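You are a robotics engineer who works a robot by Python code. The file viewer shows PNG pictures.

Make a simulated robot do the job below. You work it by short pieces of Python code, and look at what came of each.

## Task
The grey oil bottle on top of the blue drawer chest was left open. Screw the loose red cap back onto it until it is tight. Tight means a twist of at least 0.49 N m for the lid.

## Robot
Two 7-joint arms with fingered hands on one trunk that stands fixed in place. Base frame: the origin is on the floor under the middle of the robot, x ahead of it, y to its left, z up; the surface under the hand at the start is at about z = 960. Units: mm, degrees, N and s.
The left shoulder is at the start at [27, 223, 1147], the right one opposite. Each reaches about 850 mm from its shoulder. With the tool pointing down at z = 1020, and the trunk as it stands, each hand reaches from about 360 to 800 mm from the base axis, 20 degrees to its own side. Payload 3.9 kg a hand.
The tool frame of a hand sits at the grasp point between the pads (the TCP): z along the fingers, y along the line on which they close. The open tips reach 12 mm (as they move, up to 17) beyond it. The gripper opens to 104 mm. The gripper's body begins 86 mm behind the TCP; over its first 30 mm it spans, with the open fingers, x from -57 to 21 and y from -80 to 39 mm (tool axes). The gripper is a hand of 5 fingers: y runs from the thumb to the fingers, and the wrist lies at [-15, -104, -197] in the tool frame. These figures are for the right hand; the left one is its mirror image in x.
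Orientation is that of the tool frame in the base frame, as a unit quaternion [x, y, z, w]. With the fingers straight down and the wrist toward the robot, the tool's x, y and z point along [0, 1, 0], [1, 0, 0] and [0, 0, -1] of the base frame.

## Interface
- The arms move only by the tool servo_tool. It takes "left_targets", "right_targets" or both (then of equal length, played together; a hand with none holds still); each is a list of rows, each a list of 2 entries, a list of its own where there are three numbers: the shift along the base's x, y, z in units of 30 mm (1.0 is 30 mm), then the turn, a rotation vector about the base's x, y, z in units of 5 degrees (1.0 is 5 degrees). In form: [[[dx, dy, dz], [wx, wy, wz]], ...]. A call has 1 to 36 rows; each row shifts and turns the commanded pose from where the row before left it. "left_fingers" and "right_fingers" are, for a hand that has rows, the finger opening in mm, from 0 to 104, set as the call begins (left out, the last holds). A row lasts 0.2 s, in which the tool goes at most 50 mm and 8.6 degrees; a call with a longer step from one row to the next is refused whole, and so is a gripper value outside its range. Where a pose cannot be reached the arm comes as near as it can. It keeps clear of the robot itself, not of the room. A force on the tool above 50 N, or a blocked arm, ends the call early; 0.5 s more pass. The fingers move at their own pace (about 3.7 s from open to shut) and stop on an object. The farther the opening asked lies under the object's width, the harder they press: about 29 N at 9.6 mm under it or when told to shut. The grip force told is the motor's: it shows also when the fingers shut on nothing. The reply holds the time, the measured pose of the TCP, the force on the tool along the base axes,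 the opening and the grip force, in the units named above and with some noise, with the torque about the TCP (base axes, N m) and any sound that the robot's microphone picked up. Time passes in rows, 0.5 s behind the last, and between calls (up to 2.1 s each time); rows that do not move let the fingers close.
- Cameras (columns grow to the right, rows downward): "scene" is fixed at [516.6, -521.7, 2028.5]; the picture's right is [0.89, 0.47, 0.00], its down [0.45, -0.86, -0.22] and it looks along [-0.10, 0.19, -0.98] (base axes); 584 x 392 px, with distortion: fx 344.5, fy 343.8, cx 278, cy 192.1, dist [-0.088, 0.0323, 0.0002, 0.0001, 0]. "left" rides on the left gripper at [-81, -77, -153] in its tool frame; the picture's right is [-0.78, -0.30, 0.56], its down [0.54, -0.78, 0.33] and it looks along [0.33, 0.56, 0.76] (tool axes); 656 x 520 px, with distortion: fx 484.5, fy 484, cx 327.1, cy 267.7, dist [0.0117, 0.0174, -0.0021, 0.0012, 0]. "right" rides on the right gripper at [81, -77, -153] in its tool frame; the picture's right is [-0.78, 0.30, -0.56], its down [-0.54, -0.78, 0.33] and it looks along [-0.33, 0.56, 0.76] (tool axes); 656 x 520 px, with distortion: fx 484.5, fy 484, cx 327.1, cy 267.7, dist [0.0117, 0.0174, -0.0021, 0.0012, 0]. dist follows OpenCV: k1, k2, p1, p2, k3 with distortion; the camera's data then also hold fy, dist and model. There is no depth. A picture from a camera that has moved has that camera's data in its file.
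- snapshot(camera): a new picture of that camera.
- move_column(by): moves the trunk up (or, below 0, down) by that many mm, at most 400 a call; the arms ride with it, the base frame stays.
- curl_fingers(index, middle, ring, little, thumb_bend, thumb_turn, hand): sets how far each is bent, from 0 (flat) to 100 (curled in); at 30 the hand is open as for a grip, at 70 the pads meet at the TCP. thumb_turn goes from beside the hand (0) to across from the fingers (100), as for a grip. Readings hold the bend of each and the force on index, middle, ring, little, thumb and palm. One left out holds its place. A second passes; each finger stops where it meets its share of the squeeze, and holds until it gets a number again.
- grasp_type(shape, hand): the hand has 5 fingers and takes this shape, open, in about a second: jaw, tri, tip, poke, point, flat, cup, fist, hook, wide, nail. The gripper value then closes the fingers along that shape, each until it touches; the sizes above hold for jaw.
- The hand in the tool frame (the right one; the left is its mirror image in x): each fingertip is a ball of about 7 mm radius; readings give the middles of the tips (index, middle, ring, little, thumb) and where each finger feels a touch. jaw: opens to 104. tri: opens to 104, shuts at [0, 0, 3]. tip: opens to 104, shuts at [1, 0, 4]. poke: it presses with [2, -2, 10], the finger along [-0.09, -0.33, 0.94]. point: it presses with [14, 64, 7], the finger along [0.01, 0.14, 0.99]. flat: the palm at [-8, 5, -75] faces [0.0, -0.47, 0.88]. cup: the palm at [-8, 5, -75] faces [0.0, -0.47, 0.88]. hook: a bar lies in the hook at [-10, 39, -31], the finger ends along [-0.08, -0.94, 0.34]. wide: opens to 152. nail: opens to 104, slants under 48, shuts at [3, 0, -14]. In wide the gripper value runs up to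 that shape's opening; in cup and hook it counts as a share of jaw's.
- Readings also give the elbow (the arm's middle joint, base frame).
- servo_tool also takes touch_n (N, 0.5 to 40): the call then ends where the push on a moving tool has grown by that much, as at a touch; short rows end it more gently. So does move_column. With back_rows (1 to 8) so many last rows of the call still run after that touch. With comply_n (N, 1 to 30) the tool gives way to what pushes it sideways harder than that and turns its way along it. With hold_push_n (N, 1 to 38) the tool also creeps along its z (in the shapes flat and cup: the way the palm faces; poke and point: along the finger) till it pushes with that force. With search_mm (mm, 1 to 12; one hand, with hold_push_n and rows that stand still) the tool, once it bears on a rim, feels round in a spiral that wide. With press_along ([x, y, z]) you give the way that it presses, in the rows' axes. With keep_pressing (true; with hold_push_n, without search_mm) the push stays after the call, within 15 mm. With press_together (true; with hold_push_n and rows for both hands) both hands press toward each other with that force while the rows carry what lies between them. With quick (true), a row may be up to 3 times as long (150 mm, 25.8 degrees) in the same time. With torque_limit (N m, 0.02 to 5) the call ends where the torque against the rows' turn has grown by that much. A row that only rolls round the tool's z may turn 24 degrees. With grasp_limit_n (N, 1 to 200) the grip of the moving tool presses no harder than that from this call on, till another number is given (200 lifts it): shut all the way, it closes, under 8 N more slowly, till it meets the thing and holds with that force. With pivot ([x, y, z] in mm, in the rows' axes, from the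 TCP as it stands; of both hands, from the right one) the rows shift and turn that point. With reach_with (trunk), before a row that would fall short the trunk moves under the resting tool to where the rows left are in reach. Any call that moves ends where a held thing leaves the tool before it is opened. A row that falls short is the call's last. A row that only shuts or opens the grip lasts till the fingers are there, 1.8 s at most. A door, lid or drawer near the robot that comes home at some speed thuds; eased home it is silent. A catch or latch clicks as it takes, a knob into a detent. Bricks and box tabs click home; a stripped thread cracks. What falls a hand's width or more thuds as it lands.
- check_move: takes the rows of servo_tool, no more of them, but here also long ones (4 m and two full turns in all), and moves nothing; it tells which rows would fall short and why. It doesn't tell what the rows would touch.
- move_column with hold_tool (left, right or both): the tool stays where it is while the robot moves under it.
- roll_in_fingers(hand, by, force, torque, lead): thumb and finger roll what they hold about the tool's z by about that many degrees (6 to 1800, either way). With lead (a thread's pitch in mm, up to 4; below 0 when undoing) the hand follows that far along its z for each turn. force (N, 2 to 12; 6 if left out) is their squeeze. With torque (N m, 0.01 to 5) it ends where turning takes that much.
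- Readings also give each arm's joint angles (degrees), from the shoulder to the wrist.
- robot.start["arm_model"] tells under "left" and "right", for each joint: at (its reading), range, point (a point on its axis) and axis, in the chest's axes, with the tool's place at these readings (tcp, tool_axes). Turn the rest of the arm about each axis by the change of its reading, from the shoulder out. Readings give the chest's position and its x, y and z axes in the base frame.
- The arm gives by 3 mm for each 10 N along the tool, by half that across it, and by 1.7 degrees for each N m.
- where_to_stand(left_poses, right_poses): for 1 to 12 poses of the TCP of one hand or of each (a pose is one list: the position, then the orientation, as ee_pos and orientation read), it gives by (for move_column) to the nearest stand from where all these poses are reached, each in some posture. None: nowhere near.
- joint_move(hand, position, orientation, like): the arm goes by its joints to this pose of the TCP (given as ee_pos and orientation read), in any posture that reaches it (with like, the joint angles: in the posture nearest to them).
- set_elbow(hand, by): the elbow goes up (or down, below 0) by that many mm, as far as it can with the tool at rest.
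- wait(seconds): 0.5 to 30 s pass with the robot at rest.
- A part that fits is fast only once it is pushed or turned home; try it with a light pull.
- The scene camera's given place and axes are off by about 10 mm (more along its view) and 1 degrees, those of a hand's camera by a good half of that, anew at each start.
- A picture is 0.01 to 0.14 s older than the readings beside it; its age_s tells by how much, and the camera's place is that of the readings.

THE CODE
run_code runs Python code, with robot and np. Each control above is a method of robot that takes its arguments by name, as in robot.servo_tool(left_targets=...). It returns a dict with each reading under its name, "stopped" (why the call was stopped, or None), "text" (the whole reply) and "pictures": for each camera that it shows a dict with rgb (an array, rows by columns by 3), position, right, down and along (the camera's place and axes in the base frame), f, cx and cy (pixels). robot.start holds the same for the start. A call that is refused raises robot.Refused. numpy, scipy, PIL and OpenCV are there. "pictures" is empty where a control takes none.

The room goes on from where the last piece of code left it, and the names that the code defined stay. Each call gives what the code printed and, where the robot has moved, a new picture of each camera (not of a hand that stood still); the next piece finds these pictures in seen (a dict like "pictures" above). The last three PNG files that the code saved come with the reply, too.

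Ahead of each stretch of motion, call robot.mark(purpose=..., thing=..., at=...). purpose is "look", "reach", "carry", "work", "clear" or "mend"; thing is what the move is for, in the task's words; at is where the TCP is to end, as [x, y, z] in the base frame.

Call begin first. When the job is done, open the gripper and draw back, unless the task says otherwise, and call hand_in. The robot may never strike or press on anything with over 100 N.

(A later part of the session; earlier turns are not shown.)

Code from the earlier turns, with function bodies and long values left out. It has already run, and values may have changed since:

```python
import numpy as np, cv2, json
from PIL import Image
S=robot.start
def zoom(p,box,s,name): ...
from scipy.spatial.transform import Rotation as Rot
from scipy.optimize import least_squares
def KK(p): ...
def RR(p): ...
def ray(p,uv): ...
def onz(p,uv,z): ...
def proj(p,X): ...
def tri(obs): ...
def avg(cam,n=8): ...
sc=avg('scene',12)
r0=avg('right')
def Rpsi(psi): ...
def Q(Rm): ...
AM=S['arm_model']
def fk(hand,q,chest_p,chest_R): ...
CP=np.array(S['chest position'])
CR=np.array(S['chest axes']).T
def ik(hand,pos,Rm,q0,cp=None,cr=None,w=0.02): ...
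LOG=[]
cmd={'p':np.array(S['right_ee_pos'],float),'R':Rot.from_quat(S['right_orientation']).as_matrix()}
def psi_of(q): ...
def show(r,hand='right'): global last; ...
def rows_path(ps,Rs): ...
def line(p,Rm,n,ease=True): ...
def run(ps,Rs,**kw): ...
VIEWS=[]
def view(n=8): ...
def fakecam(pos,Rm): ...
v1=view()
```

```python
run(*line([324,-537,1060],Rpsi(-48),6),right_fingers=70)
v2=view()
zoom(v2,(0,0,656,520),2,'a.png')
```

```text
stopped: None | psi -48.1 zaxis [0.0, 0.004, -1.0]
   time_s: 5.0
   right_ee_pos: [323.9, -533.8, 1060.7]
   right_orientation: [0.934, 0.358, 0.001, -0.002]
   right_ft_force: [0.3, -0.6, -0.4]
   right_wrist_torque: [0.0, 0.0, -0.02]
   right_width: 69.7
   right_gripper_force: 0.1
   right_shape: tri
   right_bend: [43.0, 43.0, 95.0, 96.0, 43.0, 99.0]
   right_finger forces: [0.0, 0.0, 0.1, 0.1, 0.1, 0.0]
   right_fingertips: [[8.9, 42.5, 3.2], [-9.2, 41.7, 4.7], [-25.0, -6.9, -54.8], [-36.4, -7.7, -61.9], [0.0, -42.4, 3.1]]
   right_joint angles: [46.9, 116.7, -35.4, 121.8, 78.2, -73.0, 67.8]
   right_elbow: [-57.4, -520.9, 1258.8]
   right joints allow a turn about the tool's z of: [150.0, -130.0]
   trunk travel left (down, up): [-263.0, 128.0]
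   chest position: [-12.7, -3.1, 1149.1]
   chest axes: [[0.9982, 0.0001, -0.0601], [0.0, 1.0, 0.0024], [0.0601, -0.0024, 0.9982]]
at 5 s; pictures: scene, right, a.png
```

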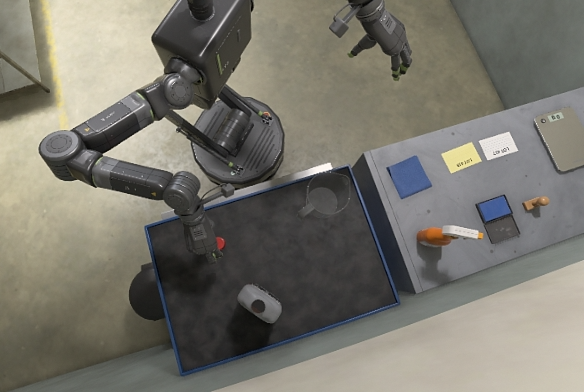

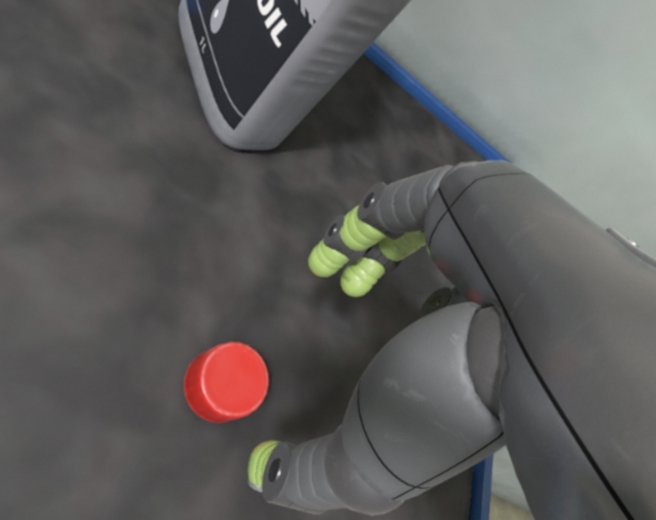

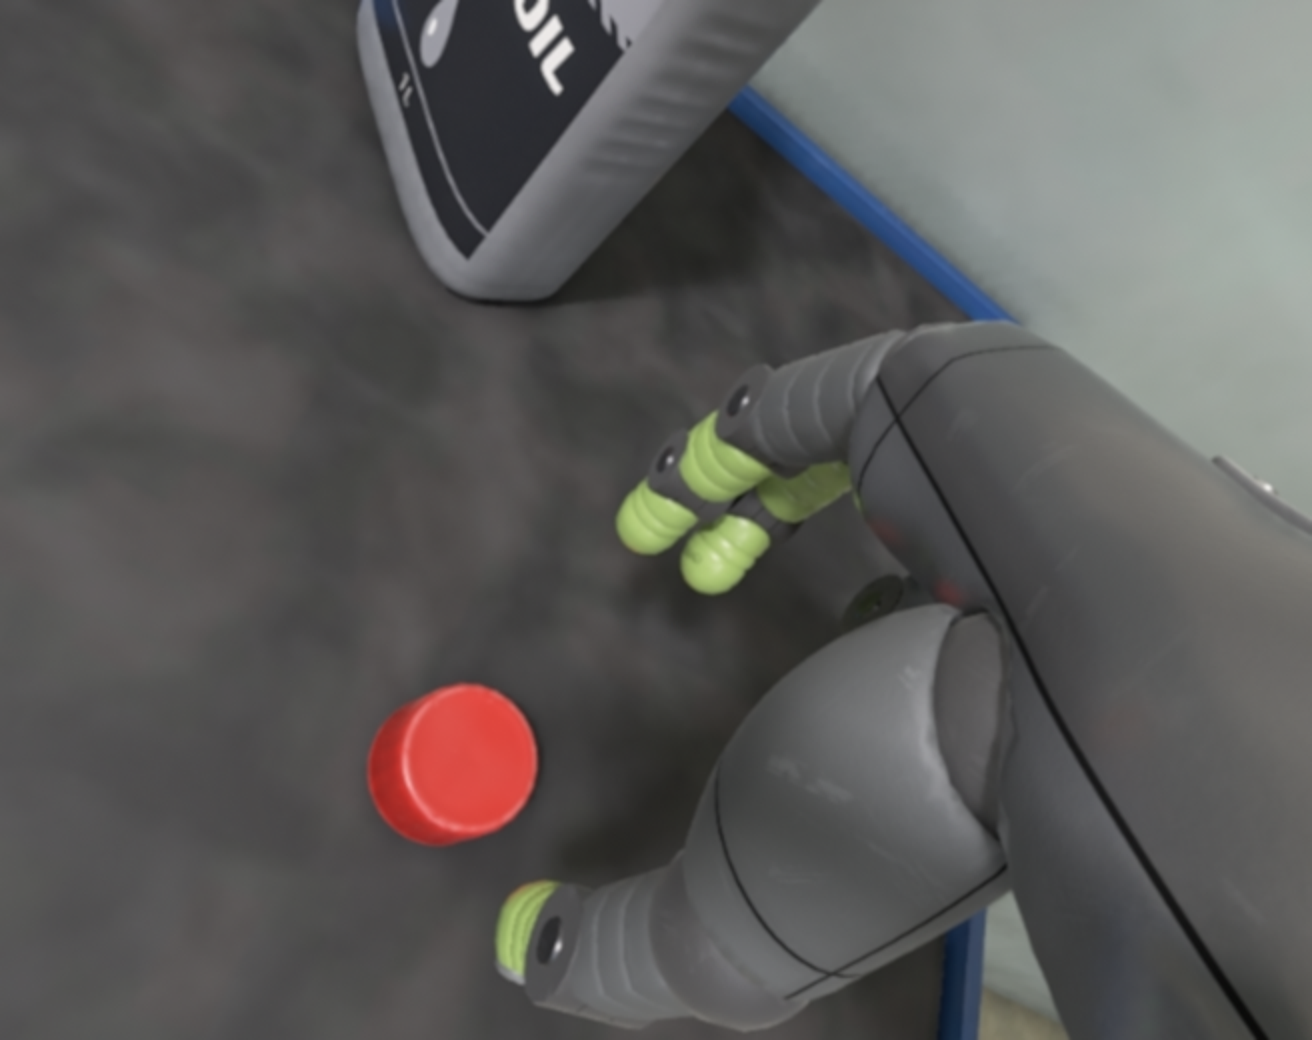

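```python
from scipy import ndimage as ndi
from scipy.spatial import ConvexHull
def ov(p,box,s,name,pts=(),curves=()):
    im=Image.fromarray(p['rgb']).crop(box);im=np.array(im.resize((im.width*s,im.height*s),Image.BICUBIC))
    T=lambda uv:((np.array(uv)-box[:2]+0.5)*s-0.5)
    for uv in pts: cv2.circle(im,tuple(int(round(a)) for a in T(uv)),2,(0,255,255),-1)
    for c in curves: cv2.polylines(im,[np.round(T(c)).astype(np.int32)],True,(255,255,0),1)
    Image.fromarray(im).save(name)
def tipsW(p):
    Rm=Rot.from_quat(p['q']).as_matrix();return p['tcp']+p['tips']@Rm.T
def ballcurve(p,c,r=7):
    d=c-p['position'];d/=np.linalg.norm(d);a=np.cross(d,[0,0,1]);a/=np.linalg.norm(a);b=np.cross(d,a)
    t=np.linspace(0,2*np.pi,40);return proj(p,c+r*(np.outer(np.cos(t),a)+np.outer(np.sin(t),b)))
for p in VIEWS:
    Rm=Rot.from_quat(p['q']).as_matrix()
    print(Rm.T@(p['position']-p['tcp']),(Rm.T@RR(p)).T.round(4).tolist())
ov(v2,(230,210,430,510),4,'a.png',curves=[ballcurve(v2,c) for c in tipsW(v2)[[0,1,4]]])
def redness(p):
    im=p['rgb'].astype(float)/255; lin=im**2.2
    return lin[...,0]-0.5*(lin[...,1]+lin[...,2])
def capedge(p,c,rmax,angs):
    im=p['rgb'].astype(float);red=im[...,0]-0.5*(im[...,1]+im[...,2]);out=[]
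    for a in np.radians(angs):
        rr=np.arange(0,rmax,0.1);u=c[0]+rr*np.cos(a);v=c[1]+rr*np.sin(a)
        pr=ndi.map_coordinates(red,[v,u],order=3,mode='nearest');g=ndi.gaussian_filter1d(pr,6,order=1)
        i=np.argmin(g);out.append((u[i],v[i]))
    return np.array(out)
e0=capedge(r0,(240,484),30,np.arange(110,325,8));e1=capedge(v1,(196,396),40,np.arange(0,360,8));e2=capedge(v2,(226,382),55,np.arange(0,360,8));es=capedge(sc,(218,243),14,np.arange(0,360,20))
ov(v2,(170,325,290,440),8,'b.png',pts=e2)
print(tri([(v1,(200.3,394)),(v2,(234.5,380.5))]),tri([(r0,(245,485)),(v2,(234.5,380.5))]),tri([(sc,(218,243)),(v2,(234.5,380.5))]))
print(tri([(v1,(231,228)),(v2,(234,129)),(r0,(326,386.5))]))
```

```text
[  83.92  -76.38 -152.99] [[-0.7774, 0.2962, -0.555], [-0.5332, -0.7784, 0.3314], [-0.3338, 0.5535, 0.763]]
[  84.08  -78.43 -152.77] [[-0.776, 0.2942, -0.5578], [-0.5339, -0.7773, 0.3328], [-0.3357, 0.5561, 0.7603]]
[  83.68  -77.91 -152.29] [[-0.7757, 0.2958, -0.5575], [-0.5354, -0.776, 0.3333], [-0.334, 0.557, 0.7604]]
(array([ 329.85, -531.16,  976.4 ]), [0.2, 0.2]) (array([ 329.11, -537.29,  958.34]), [2.0, 2.0]) (array([ 324.  , -539.06,  964.65]), [6.0, 6.0])
(array([ 463.92, -577.21,  994.42]), [3.3, 0.4, 3.5])
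at 5 s; pictures: a.png, b.png
```

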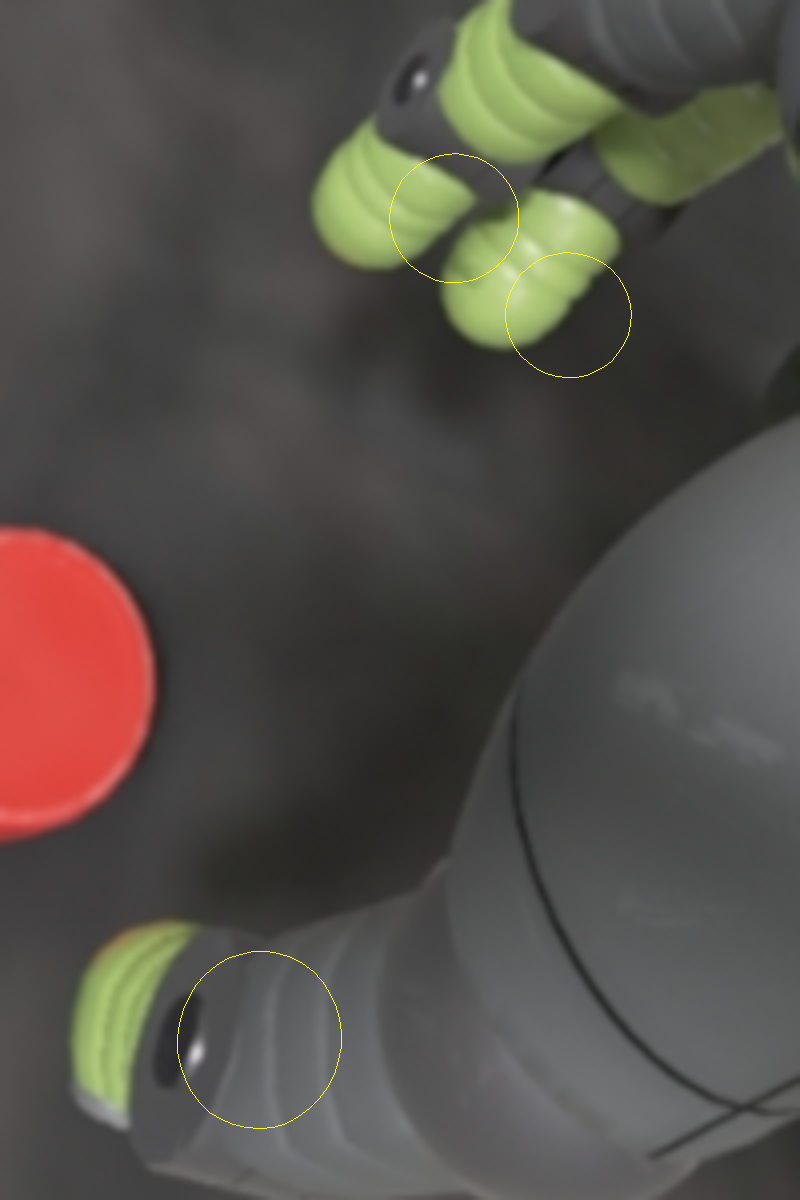

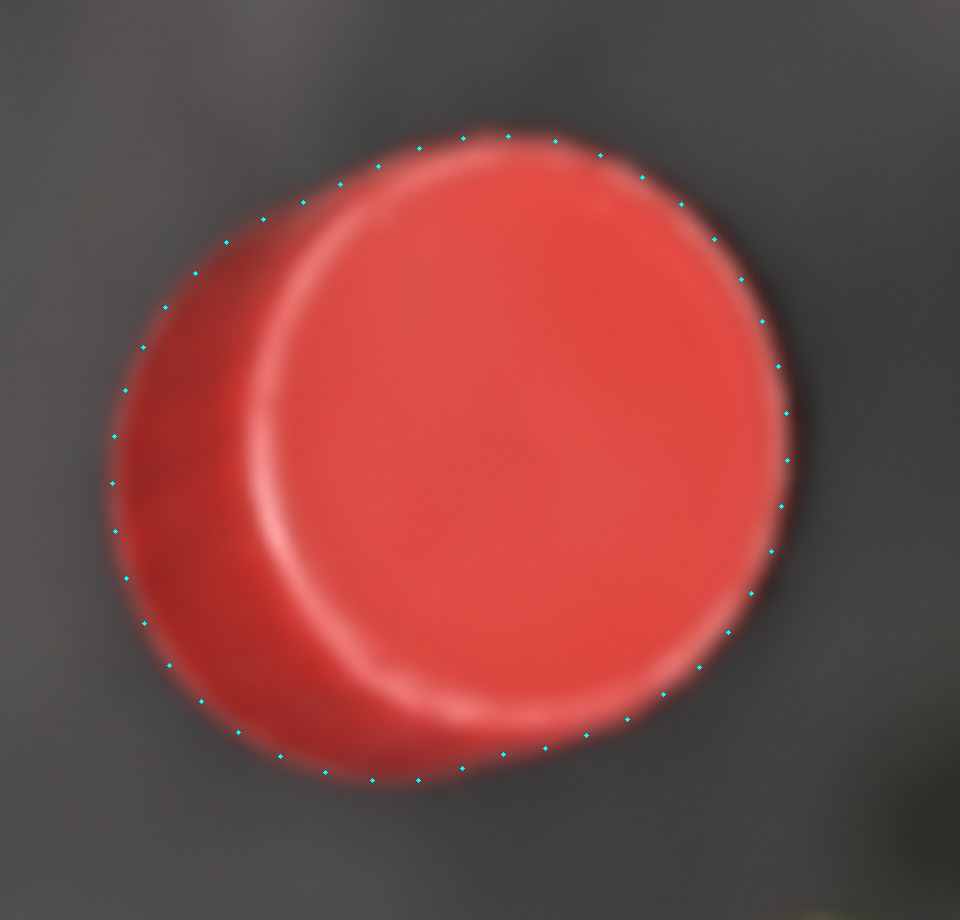

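```python
def greenedge(p,c,angs,rmax=28):
    im=p['rgb'].astype(float);gr=im[...,1]-im[...,2];out=[]
    for a in np.radians(angs):
        rr=np.arange(5,rmax,0.1);u=c[0]+rr*np.cos(a);v=c[1]+rr*np.sin(a)
        pr=ndi.map_coordinates(gr,[v,u],order=3,mode='nearest');g=ndi.gaussian_filter1d(pr,6,order=1)
        i=np.argmin(g);out.append((u[i],v[i]))
    return np.array(out)
TIPOBS=[(v2,0,greenedge(v2,(324,261),np.arange(60,200,12))),(v2,1,greenedge(v2,(355.5,282),np.arange(50,200,12))),
        (v1,0,greenedge(v1,(336,231),np.arange(80,210,12))),(v1,1,greenedge(v1,(365,252),np.arange(70,190,12)))]
ov(v2,(290,210,400,310),8,'a.png',pts=np.vstack([TIPOBS[0][2],TIPOBS[1][2]]))
def rect(p,z,x0=150,x1=800,y0=-800,y1=-200,st=1.0):
    xs,ys=np.meshgrid(np.arange(x0,x1,st),np.arange(y1,y0,-st));X=np.c_[xs.ravel(),ys.ravel(),np.full(xs.size,z)]
    c=(X-p['position'])@RR(p);x=c[:,0]/c[:,2];y=c[:,1]/c[:,2];k1,k2,p1,p2,_=p['dist'];r2=x*x+y*y;f=1+k1*r2+k2*r2*r2
    u=p['f']*(x*f+2*p1*x*y+p2*(r2+2*x*x))+p['cx'];v=p['fy']*(y*f+p1*(r2+2*y*y)+2*p2*x*y)+p['cy']
    u[c[:,2]<=0]=-1
    return cv2.remap(p['rgb'],u.reshape(xs.shape).astype(np.float32),v.reshape(xs.shape).astype(np.float32),cv2.INTER_CUBIC)
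rs=[rect(p,955) for p in (sc,r0,v1,v2)]
Image.fromarray(np.clip(np.vstack([np.hstack(rs[:2]),np.hstack(rs[2:])]).astype(float)*2.2,0,255).astype(np.uint8)).save('b.png')
```

```text
at 5 s; pictures: a.png, b.png
```

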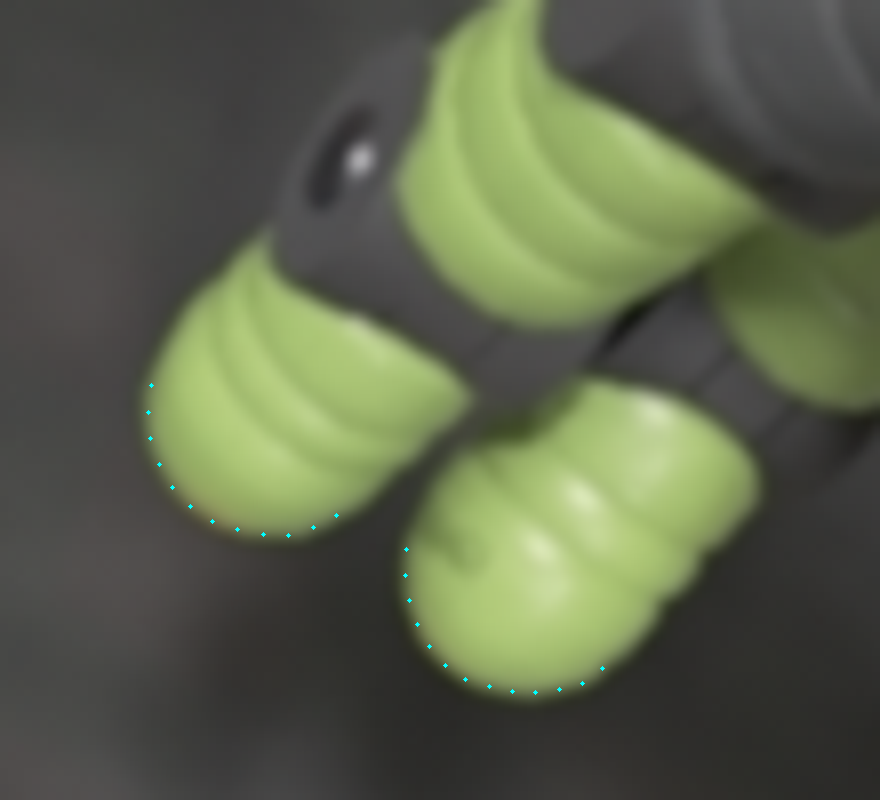

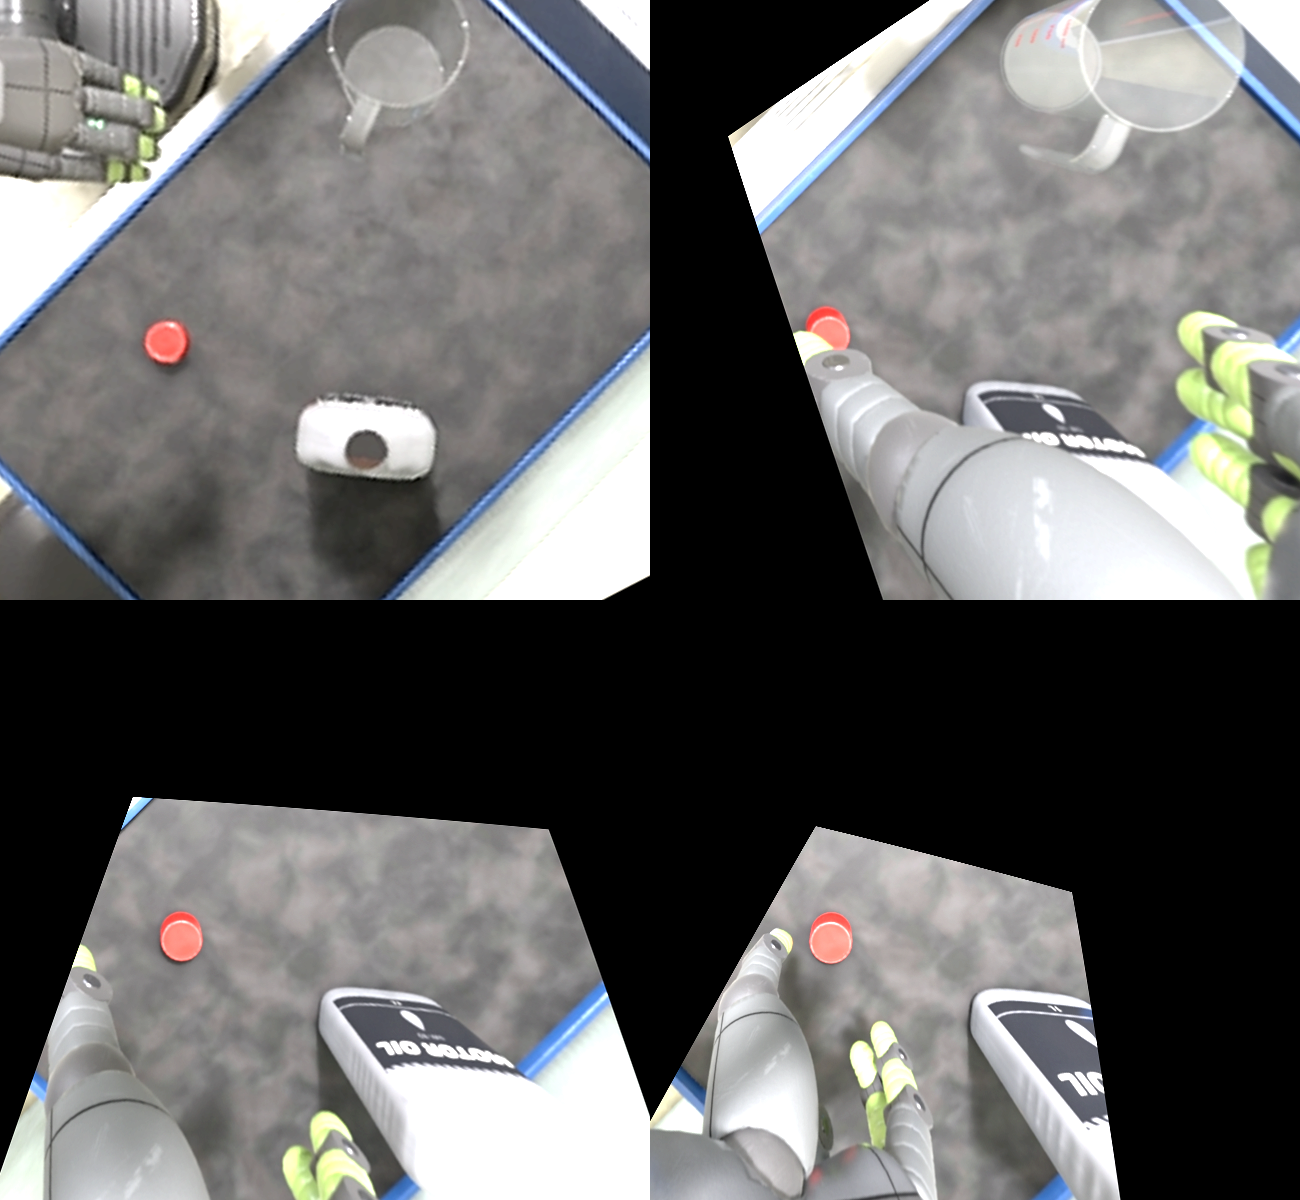

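```python
def pj(p,X):
    c=(np.atleast_2d(X)-p['position'])@(p['R'] if 'R' in p else RR(p));x=c[:,0]/c[:,2];y=c[:,1]/c[:,2];k1,k2,p1,p2,_=p['dist'];r2=x*x+y*y;f=1+k1*r2+k2*r2*r2
    return np.c_[p['f']*(x*f+2*p1*x*y+p2*(r2+2*x*x))+p['cx'],p['fy']*(y*f+p1*(r2+2*y*y)+2*p2*x*y)+p['cy']]
def nrm(p,uv):
    n=cv2.undistortPoints(np.array(uv,float).reshape(-1,1,2),KK(p),np.array(p['dist']))[:,0];d=np.c_[n,np.ones(len(n))];return d/np.linalg.norm(d,axis=1)[:,None]
def matmask(p,poly):
    m=np.zeros(p['rgb'].shape[:2],np.uint8);cv2.fillPoly(m,[np.array(poly,np.int32)],255)
    im=p['rgb'].astype(int);bad=(im.max(2)>115)|(im.max(2)-im.min(2)>22)
    m[ndi.binary_dilation(bad,iterations=3 if p['f']<400 else 6)]=0
    return m
sc['mask']=matmask(sc,[(153,230),(295,187),(297,222),(350,222),(362,210),(392,300),(290,333),(285,300),(250,278),(230,295),(170,300)])
r0['mask']=matmask(r0,[(70,260),(225,275),(230,130),(320,130),(322,260),(310,400),(255,450),(215,515),(135,515)])
v1['mask']=matmask(v1,[(3,3),(155,3),(240,85),(200,140),(205,240),(260,255),(315,260),(345,340),(320,415),(220,490),(215,515),(75,515),(3,478)])
v2['mask']=matmask(v2,[(3,3),(170,3),(190,110),(225,160),(310,170),(300,300),(330,350),(300,420),(240,440),(240,515),(3,515)])
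def feat(p,z):
    g=rect(p,z).astype(np.float32).mean(2);q=dict(p);q['rgb']=p['mask'];m=(rect(q,z)>250).astype(np.float32)
    g=np.log(g+5);G=lambda a,s:cv2.GaussianBlur(a,(0,0),s)
    return (G(g*m,2)/(G(m,2)+1e-6)-G(g*m,10)/(G(m,10)+1e-6))*m,m
def match(pa,pb,z=955,h=22,sr=22,step=22,thr=0.75,ca=None,cb=None):
    ca=ca or pa;cb=cb or pb
    fa,ma=feat(ca,z);fb,mb=feat(cb,z);A=[];B=[]
    for y in range(h+sr,fa.shape[0]-h-sr,step):
        for x in range(h+sr,fa.shape[1]-h-sr,step):
            if ma[y-h:y+h+1,x-h:x+h+1].mean()<0.99: continue
            r=cv2.matchTemplate(fb[y-h-sr:y+h+sr+1,x-h-sr:x+h+sr+1],fa[y-h:y+h+1,x-h:x+h+1],cv2.TM_CCOEFF_NORMED)
            j,i=np.unravel_index(np.argmax(r),r.shape)
            if r[j,i]<thr or min(i,j)<1 or max(i,j)>2*sr-1: continue
            yy,xx=y+j-sr,x+i-sr
            if mb[yy-h:yy+h+1,xx-h:xx+h+1].mean()<0.99: continue
            dx=0.5*(r[j,i-1]-r[j,i+1])/(r[j,i-1]-2*r[j,i]+r[j,i+1]);dy=0.5*(r[j-1,i]-r[j+1,i])/(r[j-1,i]-2*r[j,i]+r[j+1,i])
            A.append([150+x,-200-y,z]);B.append([150+xx+dx,-200-yy-dy,z])
    if len(A)<3: return None
    return nrm(pa,pj(ca,np.array(A,float))),nrm(pb,pj(cb,np.array(B,float)))
ALL=[sc,r0,v1,v2]
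MAT=[]
for i,j in ((0,1),(0,2),(0,3),(1,2),(1,3),(2,3)):
    m=match(ALL[i],ALL[j]);print(i,j,None if m is None else len(m[0]))
    if m is not None: MAT.append((i,j)+m)
def rimedge(p,c,ell,w=4,angs=None):
    im=p['rgb'].astype(float);out=[]
    for q0,n in ell:
        rr=np.arange(-w,w,0.1);u=q0[0]+rr*n[0];v=q0[1]+rr*n[1]
        g=sum(ndi.gaussian_filter1d(ndi.map_coordinates(im[...,k],[v,u],order=3,mode='nearest'),5,order=1,mode='nearest')**2 for k in range(3))
        i=np.argmax(g)
        if 5<i<len(rr)-6: out.append((u[i],v[i]))
    return np.array(out)
def ellfrom(pts,n=40):
    (cx,cy),(a,b),th=cv2.fitEllipse(np.array(pts,np.float32));t=np.linspace(0,2*np.pi,n,endpoint=False);th=np.radians(th)
    M=np.array([[np.cos(th),-np.sin(th)],[np.sin(th),np.cos(th)]]);P=np.c_[a/2*np.cos(t),b/2*np.sin(t)]@M.T+[cx,cy];N=np.c_[np.cos(t)/a,np.sin(t)/b]@M.T;N/=np.linalg.norm(N,axis=1)[:,None]
    return list(zip(P,N))
g=(np.array([(297,280),(380,180),(520,235),(640,385),(680,520),(600,620),(450,555),(340,420)])+0.5)/10-0.5+[315,15]
n1=rimedge(v1,None,ellfrom(g),2.5)
g=(np.array([(368,505),(465,410),(562,505),(465,603),(397,437),(533,573)])+0.5)/14-0.5+[225,270]
ns=rimedge(sc,None,ellfrom(g,20),2.5)
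ov(v1,(315,15,400,100),10,'a.png',pts=n1)
```

```text
0 1 19
0 2 66
0 3 14
1 2 64
1 3 20
2 3 32
at 5 s; pictures: a.png
```

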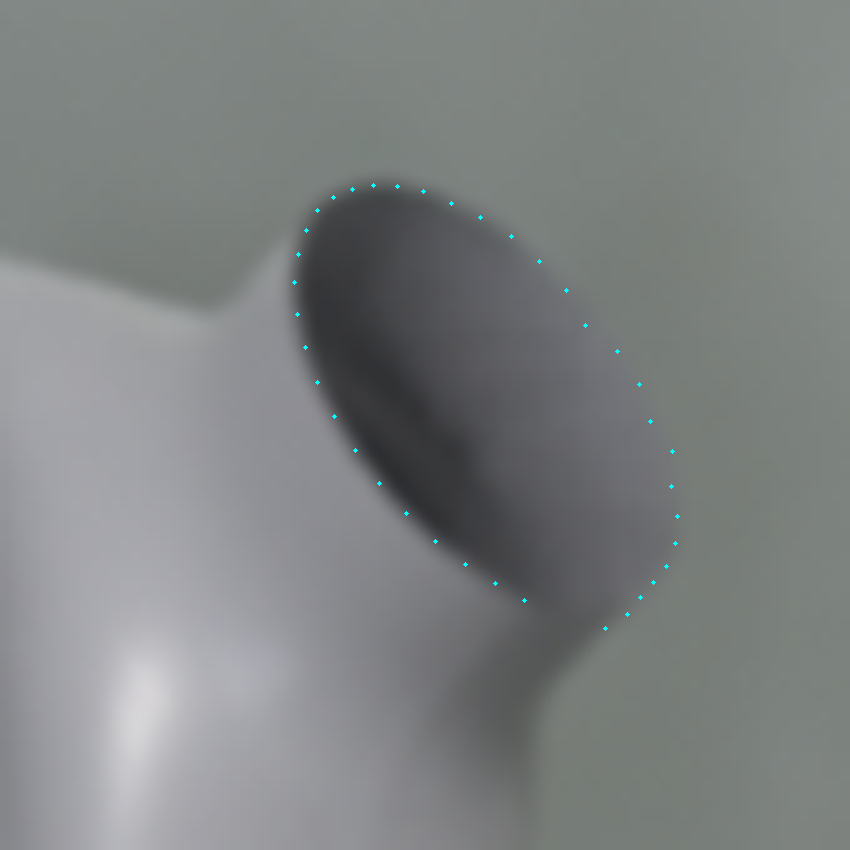

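```python
def mount():
    ps=[];Rs=[]
    for p in ALL[1:]:
        Rm=Rot.from_quat(p['q']).as_matrix();ps.append(Rm.T@(p['position']-p['tcp']));Rs.append(Rm.T@RR(p))
    return np.mean(ps,0),Rot.from_matrix(np.array(Rs)).mean().as_matrix()
CAPO=[(0,nrm(sc,es)),(1,nrm(r0,e0)),(2,nrm(v1,e1)),(3,nrm(v2,e2))]
NECKO=[(0,nrm(sc,ns)),(2,nrm(v1,n1))]
TIPO=[(p['tips'][k],nrm(p,e)) for p,k,e in TIPOBS]
PTS=[[(1,nrm(r0,[(325.8,386.5)])),(2,nrm(v1,[(231,228)])),(3,nrm(v2,[(234,129)]))]]
rv=lambda v:Rot.from_rotvec(np.radians(v)).as_matrix()
def cyl_res(o,d,c,r,h,ch=0.0):
    a=o+d*((c[2]-ch-o[2])/d[:,2])[:,None];b=o+d*((c[2]-h-o[2])/d[:,2])[:,None]
    a=a[:,:2]-c[:2];b=b[:,:2]-c[:2];t=np.clip(-(a*(b-a)).sum(1)/((b-a)**2).sum(1),0,1)
    return np.linalg.norm(a+(b-a)*t[:,None],axis=1)-r
def poses(x):
    out=[]
    for i,p in enumerate(ALL):
        e=x[0:6] if i==0 else x[6:12];R=BR[i];o=p['position']+R@e[:3];R=R@rv(e[3:])
        if i>0: w=x[NB+6*(i-1):NB+6*i];o=o+w[:3];R=rv(w[3:])@R
        out.append((o,R))
    return out
NB=23
def resid(x,parts=False):
    PZ=poses(x);zt=x[12];cap=np.r_[x[13:15],zt+x[16]];nk=x[17:20];res={}
    res['prior']=np.r_[x[0:2]/8,x[2]/15,x[3:6]/0.8,x[6:8]/4.5,x[8]/7,x[9:12]/0.5,(x[21]-7)/0.5,x[22]/0.3,(x[NB:].reshape(-1,6)/[.7,.7,.7,.08,.08,.08]).ravel()]
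    def hit(i,n,z): o,R=PZ[i];d=n@R.T;return (o+d*((z-o[2])/d[:,2])[:,None])[:,:2]
    for i,j,a,b in MAT: res['m%d_%d'%(i,j)]=((hit(i,a,zt)-hit(j,b,zt))/(1.6 if i==0 else 0.9)).ravel()
    for i,n in CAPO:
        o,R=PZ[i];s=np.linalg.norm(o-cap)/ALL[i]['f'];res['c%d'%i]=(cyl_res(o,n@R.T,cap,x[15],x[16])/s-x[22])/0.7
    for i,n in NECKO:
        o,R=PZ[i];s=np.linalg.norm(o-nk)/ALL[i]['f'];res['n%d'%i]=(np.linalg.norm(hit(i,n,nk[2])-nk[:2],axis=1)-x[20])/s/0.9
    for k,ob in enumerate(PTS):
        A=np.zeros((3,3));b=np.zeros(3);L=[]
        for i,n in ob: o,R=PZ[i];d=R@n[0];M=np.eye(3)-np.outer(d,d);A+=M;b+=M@o;L.append((o,M))
        X=np.linalg.solve(A,b);res['p%d'%k]=np.concatenate([M@(X-o) for o,M in L])/0.7
    o=MP+MR@x[6:9];R=MR@rv(x[9:12])
    for k,(c,n) in enumerate(TIPO): res['t%d'%k]=(np.linalg.norm(np.cross(c-o,n@R.T),axis=1)-x[21])/TIPS
    return res if parts else np.concatenate(list(res.values()))
def solve(tips=1.2):
    global BR,MP,MR,X,TIPS
    TIPS=tips;BR=[RR(p) for p in ALL];MP,MR=mount()
    x=np.r_[np.zeros(12),955,326,-535,20,19,519,-620,1169,17,7,0,np.zeros(6*(len(ALL)-1))]
    s=least_squares(resid,x);s=least_squares(resid,s.x,loss='soft_l1',f_scale=1.5);X=s.x;sd=np.sqrt(np.diag(np.linalg.inv(s.jac.T@s.jac)))
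    for n,a,b in (('scene',0,6),('hand',6,12),('zt',12,13),('cap xy r h',13,17),('neck xyz r',17,21),('tip r, bias',21,23)): print(n,X[a:b],'+-',sd[a:b])
    print(X[NB:].reshape(-1,6));print({k:round(float(np.sqrt(np.mean(v**2))),2) for k,v in resid(X,True).items()})
solve(100);solve()
```

```text
scene [-0.52 -1.9   3.53  0.03  0.38 -0.18] +- [4.83 6.64 6.98 0.37 0.24 0.43]
hand [ 3.93  2.87  1.97 -0.12  0.25 -0.36] +- [3.69 2.64 4.67 0.27 0.23 0.34]
zt [957.21] +- [6.14]
cap xy r h [ 325.21 -535.59   19.74   20.31] +- [2.04 2.2  0.2  0.6 ]
neck xyz r [ 519.31 -618.62 1168.41   16.82] +- [3.12 3.21 5.82 0.19]
tip r, bias [ 7.   -0.32] +- [0.5  0.16]
[[ 0.1  -0.17  0.13 -0.05 -0.03 -0.07]
 [ 0.16  0.37 -0.46  0.06 -0.    0.06]
 [-0.25 -0.2   0.3  -0.01  0.01  0.01]]
{'prior': 0.48, 'm0_1': 2.02, 'm0_2': 0.55, 'm0_3': 0.55, 'm1_2': 0.35, 'm1_3': 0.29, 'm2_3': 0.19, 'c0': 0.41, 'c1': 0.55, 'c2': 0.21, 'c3': 0.34, 'n0': 0.3, 'n2': 0.53, 'p0': 0.3, 't0': 0.03, 't1': 0.01, 't2': 0.02, 't3': 0.02}
scene [-1.95 -0.9   2.16 -0.01  0.43  0.14] +- [4.06 6.51 4.48 0.36 0.23 0.36]
hand [ 6.37  1.46  1.65 -0.35  0.33 -0.11] +- [0.93 1.01 2.63 0.23 0.22 0.28]
zt [959.3] +- [2.75]
cap xy r h [ 324.79 -537.17   19.74   20.3 ] +- [0.88 1.88 0.19 0.6 ]
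neck xyz r [ 518.15 -621.1  1170.53   16.78] +- [1.61 2.74 2.34 0.18]
tip r, bias [ 6.86 -0.32] +- [0.4  0.16]
[[ 0.01 -0.25  0.16 -0.05 -0.02 -0.08]
 [ 0.22  0.4  -0.51  0.06 -0.01  0.07]
 [-0.22 -0.14  0.32 -0.01  0.01  0.01]]
{'prior': 0.54, 'm0_1': 2.02, 'm0_2': 0.55, 'm0_3': 0.55, 'm1_2': 0.35, 'm1_3': 0.29, 'm2_3': 0.19, 'c0': 0.41, 'c1': 0.55, 'c2': 0.21, 'c3': 0.34, 'n0': 0.3, 'n2': 0.54, 'p0': 0.3, 't0': 0.9, 't1': 0.53, 't2': 0.1, 't3': 0.25}
at 5 s; pictures: none, as the robot has not moved
```

```python
robot.mark(purpose='reach',thing='red cap',at=[325,-537,975])
run(*line([324.8,-537.7,976],Rpsi(-48),6))
v3=view()
def cal(p,scene=False):
    e=X[0:6] if scene else X[6:12];q=dict(p);R=RR(p);q['position']=p['position']+R@e[:3];R=R@rv(e[3:]);q['right'],q['down'],q['along']=R.T;return q
def circ(c,r,n=48,Rm=np.eye(3)):
    t=np.linspace(0,2*np.pi,n,endpoint=False);return np.array(c)+r*np.c_[np.cos(t),np.sin(t),0*t]@Rm.T
c3=cal(v3)
ov(v3,(220,210,440,510),4,'a.png',curves=[pj(c3,circ([X[13],X[14],X[12]+h],X[15])) for h in (0,X[16])]+[ballcurve(c3,c) for c in tipsW(v3)[[0,1,4]]])
```

```text
stopped: None | psi -48.1 zaxis [0.001, 0.003, -1.0]
   time_s: 6.7
   right_ee_pos: [325.0, -535.4, 977.6]
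   right_orientation: [0.934, 0.358, 0.001, -0.001]
   right_ft_force: [0.0, -0.1, 0.1]
   right_wrist_torque: [0.0, 0.0, -0.05]
   right_width: 69.8
   right_gripper_force: 0.1
   right_shape: tri
   right_bend: [43.0, 43.0, 95.0, 96.0, 43.0, 99.0]
   right_finger forces: [0.1, 0.1, 0.0, 0.1, 0.0, 0.0]
   right_fingertips: [[8.9, 42.5, 3.2], [-9.2, 41.7, 4.7], [-25.0, -6.9, -54.8], [-36.4, -7.7, -61.9], [0.0, -42.4, 3.1]]
   right_joint angles: [45.1, 114.7, -49.5, 125.3, 64.8, -62.8, 77.8]
   right_elbow: [-45.0, -529.1, 1246.0]
   right joints allow a turn about the tool's z of: [50.0, -160.0]
   trunk travel left (down, up): [-263.0, 128.0]
   chest position: [-12.7, -2.9, 1149.1]
   chest axes: [[0.9982, 0.0001, -0.0601], [0.0, 1.0, 0.0023], [0.0601, -0.0023, 0.9982]]
at 7 s; pictures: scene, right, a.png
```

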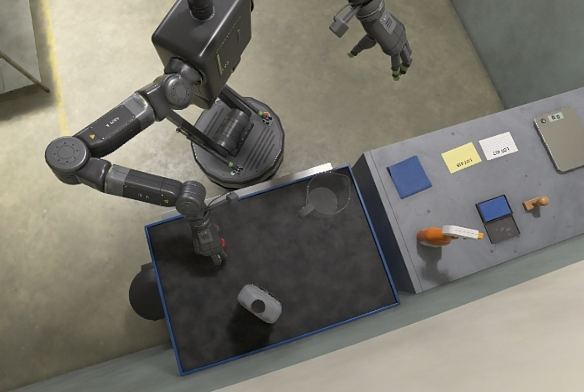

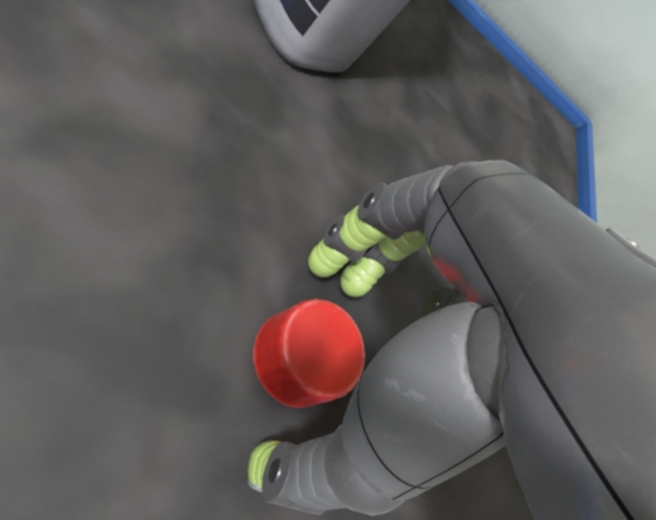

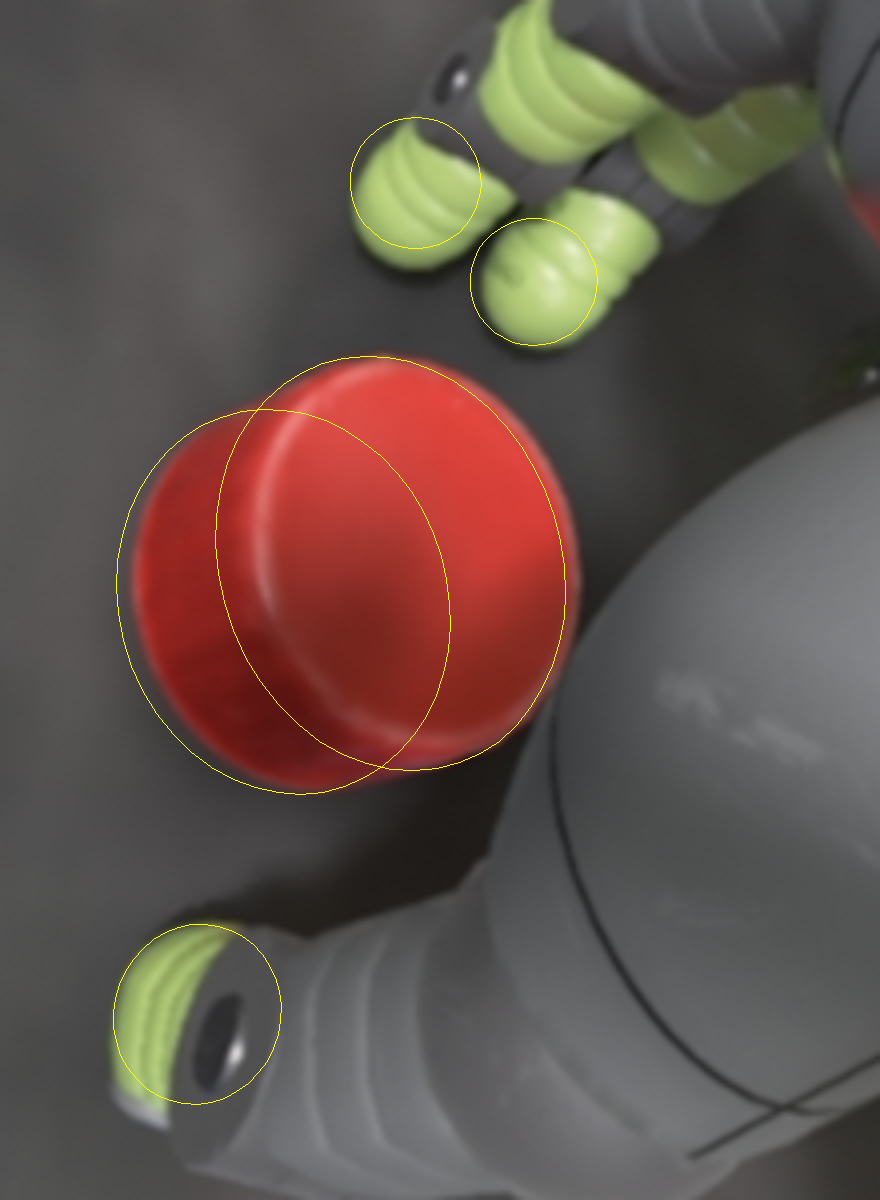

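```python
v3['mask']=matmask(v3,[(3,3),(245,3),(285,80),(440,90),(440,150),(350,185),(290,280),(240,330),(235,515),(3,515)])
ALL.append(v3)
for i in (1,2,3):
    m=match(ALL[i],v3,z=959,ca=cal(ALL[i]),cb=cal(v3),sr=10);print(i,None if m is None else len(m[0]))
    if m is not None: MAT.append((i,4)+m)
m=match(sc,r0,z=959,ca=cal(sc,True),cb=cal(r0),sr=8);print(len(m[0]));MAT[0]=(0,1)+m
e3=capedge(v3,(309,353),66,np.arange(0,360,8));CAPO.append((4,nrm(v3,e3)))
def cyl_res(o,d,c,r,h,ch=2.0):
    def seg(z0,z1,rr):
        a=o+d*((z0-o[2])/d[:,2])[:,None];b=o+d*((z1-o[2])/d[:,2])[:,None]
        a=a[:,:2]-c[:2];b=b[:,:2]-c[:2];t=np.clip(-(a*(b-a)).sum(1)/((b-a)**2).sum(1),0,1)
        return np.linalg.norm(a+(b-a)*t[:,None],axis=1)-rr
    return np.min([seg(c[2]-ch*(1-np.sin(a)),c[2]-h,r-ch*(1-np.cos(a))) for a in np.radians([0,15,30,45,60])],0)
solve()
def camT(): return MP+MR@X[6:9],MR@rv(X[9:12])
def toTool(i,P):
    o,R=poses(X)[i];mo,mR=camT();return mo+mR@(R.T@(np.array(P)-o))
print('cap bottom/top in tool',toTool(4,[X[13],X[14],X[12]]),toTool(4,[X[13],X[14],X[12]+X[16]]))
for p in VIEWS:
    Rm=Rot.from_quat(p['q']).as_matrix();print(Rm.T@(p['position']-p['tcp']))
print(camT())
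```

```text
1 15
2 21
3 22
22
scene [-2.02 -2.53 -0.43 -0.11  0.45  0.13] +- [4.02 6.57 3.83 0.36 0.23 0.35]
hand [ 5.62  1.3   1.   -0.33  0.47 -0.1 ] +- [0.85 0.94 2.54 0.21 0.2  0.27]
zt [959.15] +- [2.32]
cap xy r h [ 324.97 -537.8    19.79   21.49] +- [0.74 1.74 0.13 0.3 ]
neck xyz r [ 518.7  -621.56 1170.98   16.85] +- [1.45 2.58 2.19 0.17]
tip r, bias [ 6.89 -0.25] +- [0.4  0.13]
[[ 0.03 -0.32  0.13 -0.06 -0.   -0.08]
 [ 0.12  0.21 -0.35  0.05 -0.01  0.07]
 [-0.28 -0.69  0.26 -0.03  0.01  0.01]
 [ 0.13  0.86 -0.05  0.02 -0.01 -0.01]]
{'prior': 0.53, 'm0_1': 0.95, 'm0_2': 0.55, 'm0_3': 0.55, 'm1_2': 0.34, 'm1_3': 0.28, 'm2_3': 0.2, 'm1_4': 0.29, 'm2_4': 0.29, 'm3_4': 0.2, 'c0': 0.47, 'c1': 0.58, 'c2': 0.21, 'c3': 0.32, 'c4': 0.55, 'n0': 0.3, 'n2': 0.52, 'p0': 0.3, 't0': 0.92, 't1': 0.52, 't2': 0.1, 't3': 0.25}
cap bottom/top in tool [-0.94  2.02 17.33] [-0.87  1.98 -4.17]
[  83.92  -76.38 -152.99]
[  84.08  -78.43 -152.77]
[  83.68  -77.91 -152.29]
[  81.9   -76.97 -151.4 ]
(array([  78.  ,  -76.21, -154.3 ]), array([[-0.77, -0.53, -0.34],
       [ 0.29, -0.78,  0.55],
       [-0.56,  0.33,  0.76]]))
at 7 s; pictures: none, as the robot has not moved
```

```python
p=cmd['p']+[0.1,-1.3,-2.0]
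r=run([p]*7,[cmd['R']]*7,right_fingers=24)
v4=view();c4=cal(v4)
def toolcam(p):
    q=dict(p);o,R=camT();q['position']=o;q['right'],q['down'],q['along']=R.T;return q
t4=toolcam(v4)
ov(v4,(220,230,440,480),4,'a.png',curves=[pj(t4,circ([0,0.8,z],19.8)) for z in (-6.2,15.3)]+[ballcurve(t4,c) for c in v4['tips'][[0,1,4]]])
```

```text
stopped: None | psi -48.1 zaxis [0.001, 0.003, -1.0]
   time_s: 8.5
   right_ee_pos: [325.0, -538.1, 975.2]
   right_orientation: [0.934, 0.358, 0.001, -0.001]
   right_ft_force: [-0.1, 0.0, -0.2]
   right_mean force: [0.27, -0.19, 0.06]
   right_wrist_torque: [-0.01, -0.01, 0.01]
   right_width: 27.9
   right_gripper_force: 16.0
   right_shape: tri
   right_bend: [58.0, 60.0, 100.0, 100.0, 56.0, 100.0]
   right_finger forces: [10.2, 9.8, 0.0, 0.0, 20.1, 0.0]
   right_fingertips: [[9.3, 21.6, 3.3], [-9.1, 21.3, 3.9], [-25.0, -6.9, -62.3], [-36.8, -8.4, -67.8], [-0.2, -25.9, 2.9]]
   right_touch: [[6.7, 17.5, 3.8], [-8.6, 17.5, 4.1], -, -, [0.7, -19.8, 3.2]]
   right_joint angles: [45.1, 114.8, -49.9, 125.0, 64.7, -62.4, 77.6]
   right_elbow: [-45.0, -529.1, 1246.0]
   right joints allow a turn about the tool's z of: [50.0, -160.0]
   trunk travel left (down, up): [-263.0, 128.0]
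   chest position: [-12.7, -2.9, 1149.1]
   chest axes: [[0.9982, 0.0001, -0.06], [0.0, 1.0, 0.0023], [0.06, -0.0022, 0.9982]]
at 9 s; pictures: scene, right, a.png
```

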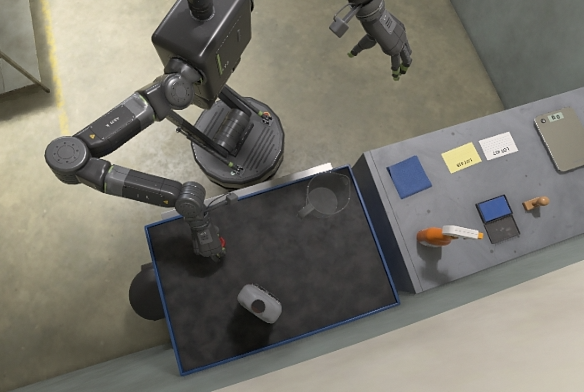

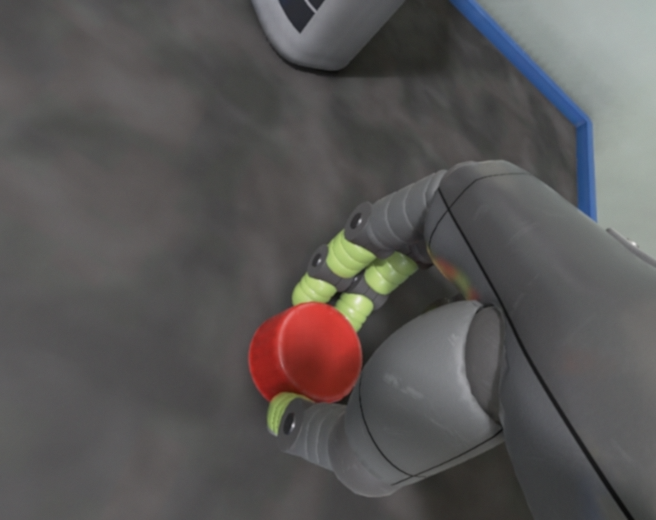

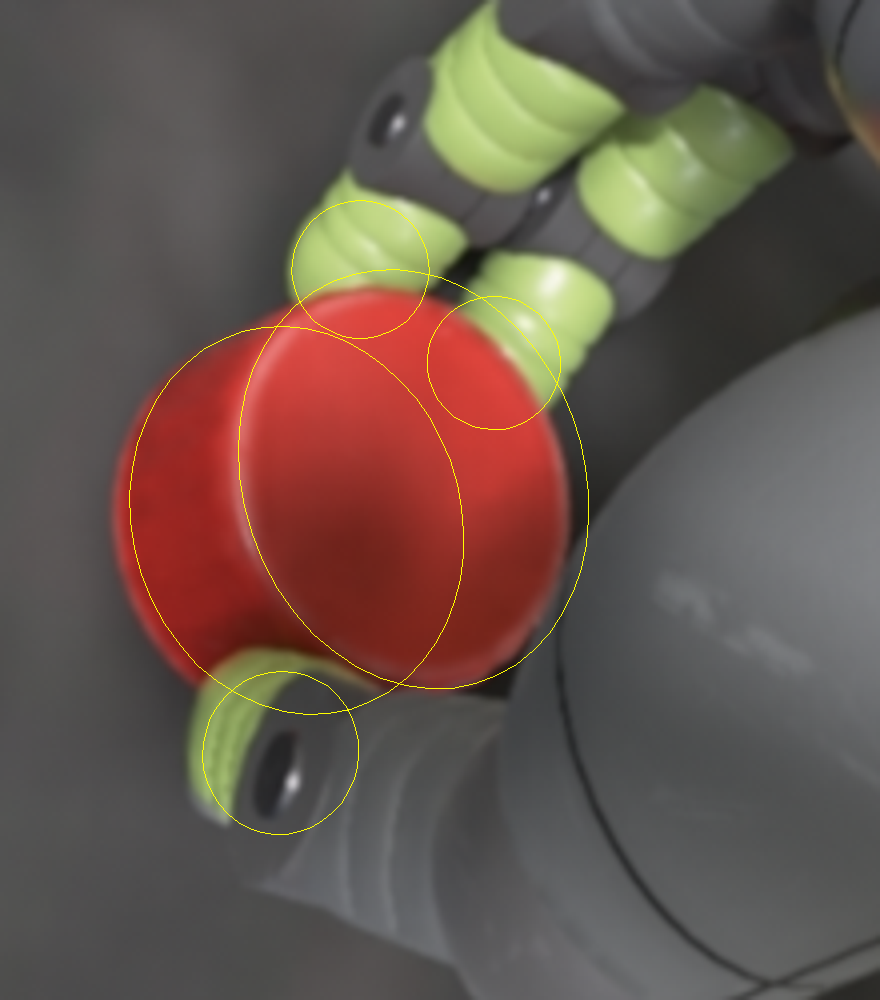

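```python
robot.mark(purpose='carry',thing='red cap',at=[519,-621,1172])
r=robot.move_column(by=115);show(r)
print(r['left_ee_pos'])
cmd['p']=np.array(r['right_ee_pos'],float)
CP=np.array(r['chest position']);CR=np.array(r['chest axes']).T
for psi in (30,25,20,15,10,0,-45,-90,-100,-110,-120):
    q,e=ik('right',np.array([519,-621,1172.]),Rpsi(psi),np.array(S['right_joint angles']))
    q2,e2=ik('right',np.array([519,-621,1235.]),Rpsi(psi),np.array(S['right_joint angles']))
    print(psi,q.round(0),round(e,1),q2.round(0),round(e2,1))
for psi in (5,10,15,20):
    print(psi,robot.check_move(right_targets=rows_path([[380,-560,1210],[519,-621,1235],[519,-621,1172],[519,-621,1172],[519,-621,1170]],[Rpsi(-20),Rpsi(psi),Rpsi(psi),Rpsi(-45),Rpsi(-105)]))['text'])
```

```text
stopped: None | psi -48.1 zaxis [-0.001, 0.004, -1.0]
   time_s: 10.5
   right_ee_pos: [323.6, -536.4, 1088.9]
   right_orientation: [0.934, 0.358, 0.0, -0.002]
   right_ft_force: [-0.7, -0.1, 0.4]
   right_wrist_torque: [0.01, 0.0, 0.02]
   right_width: 28.9
   right_gripper_force: 14.4
   right_shape: tri
   right_bend: [59.0, 60.0, 100.0, 100.0, 56.0, 100.0]
   right_finger forces: [8.1, 7.9, 0.0, 0.1, 15.3, 0.0]
   right_fingertips: [[9.8, 21.1, 3.8], [-9.1, 21.3, 3.9], [-24.7, -5.3, -66.5], [-37.1, -4.8, -71.2], [-0.2, -25.9, 2.9]]
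   right_touch: [[6.0, 16.6, 4.2], [-7.6, 15.5, 3.6], -, -, [-0.1, -19.6, 3.2]]
   right_joint angles: [36.6, 112.1, -45.2, 122.7, 64.0, -63.0, 78.5]
   right_elbow: [-43.6, -531.6, 1362.8]
   trunk travel left (down, up): [-378.0, 13.0]
   chest position: [-27.6, -2.2, 1265.2]
   chest axes: [[1.0, 0.0, -0.0019], [0.0, 1.0, 0.0023], [0.0019, -0.0023, 1.0]]
[505.0, -3.0, 1435.2]
30 [-65. 128.  34.  19. 163. -80. -72.] 6.8 [-65. 132.  48.   7. 150. -90. -69.] 14.8
25 [-65. 127.  40.  20. 156. -78. -66.] 0.2 [-65. 132.  48.   7. 149. -88. -65.] 7.6
20 [-60. 123.  42.  30. 148. -71. -58.] 0.1 [-64. 132.  47.   9. 148. -85. -60.] 0.7
15 [-55. 121.  38.  37. 144. -66. -50.] 0.0 [-55. 127.  41.  25. 144. -76. -51.] 0.1
10 [-51. 119.  35.  43. 141. -61. -43.] 0.0 [-50. 124.  37.  33. 141. -71. -43.] 0.1
0 [-45. 118.  30.  51. 133. -54. -27.] 0.0 [-43. 123.  32.  43. 134. -63. -28.] 0.0
-45 [-36. 127.  12.  67. 104. -49.  45.] 0.0 [-33. 130.  14.  61. 109. -56.  38.] 0.0
-90 [-49. 142.   8.  53. 110. -69.  85.] 0.0 [-46. 144.  10.  45. 113. -76.  78.] 0.0
-100 [-54. 145.   9.  45. 114. -76.  89.] 0.0 [-52. 146.  13.  36. 113. -84.  82.] 0.0
-110 [-61. 146.  14.  34. 114. -85.  93.] 0.0 [-64. 146.  37.  20.  94. -96.  84.] 0.2
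-120 [-65. 146.  21.  27. 110. -93.  99.] 8.3 [ -65.  146.   41.   19.   91. -101.   92.] 13.8
5 every row is in reach
right fingertips at the last pose, as now bent (base frame): [[523.0, -645.0, 1167.0], [506.0, -640.0, 1168.0], [497.0, -611.0, 1238.0], [485.0, -608.0, 1243.0], [526.0, -598.0, 1169.0]]
10 every row is in reach
right fingertips at the last pose, as now bent (base frame): [[523.0, -645.0, 1167.0], [506.0, -640.0, 1168.0], [497.0, -611.0, 1238.0], [485.0, -608.0, 1243.0], [526.0, -598.0, 1169.0]]
15 every row is in reach
right fingertips at the last pose, as now bent (base frame): [[523.0, -645.0, 1167.0], [506.0, -640.0, 1168.0], [497.0, -611.0, 1238.0], [485.0, -608.0, 1243.0], [526.0, -598.0, 1169.0]]
20 every row is in reach
right fingertips at the last pose, as now bent (base frame): [[523.0, -645.0, 1167.0], [506.0, -640.0, 1168.0], [497.0, -611.0, 1238.0], [485.0, -608.0, 1243.0], [526.0, -598.0, 1169.0]]
at 10 s; pictures: scene, right, left
```

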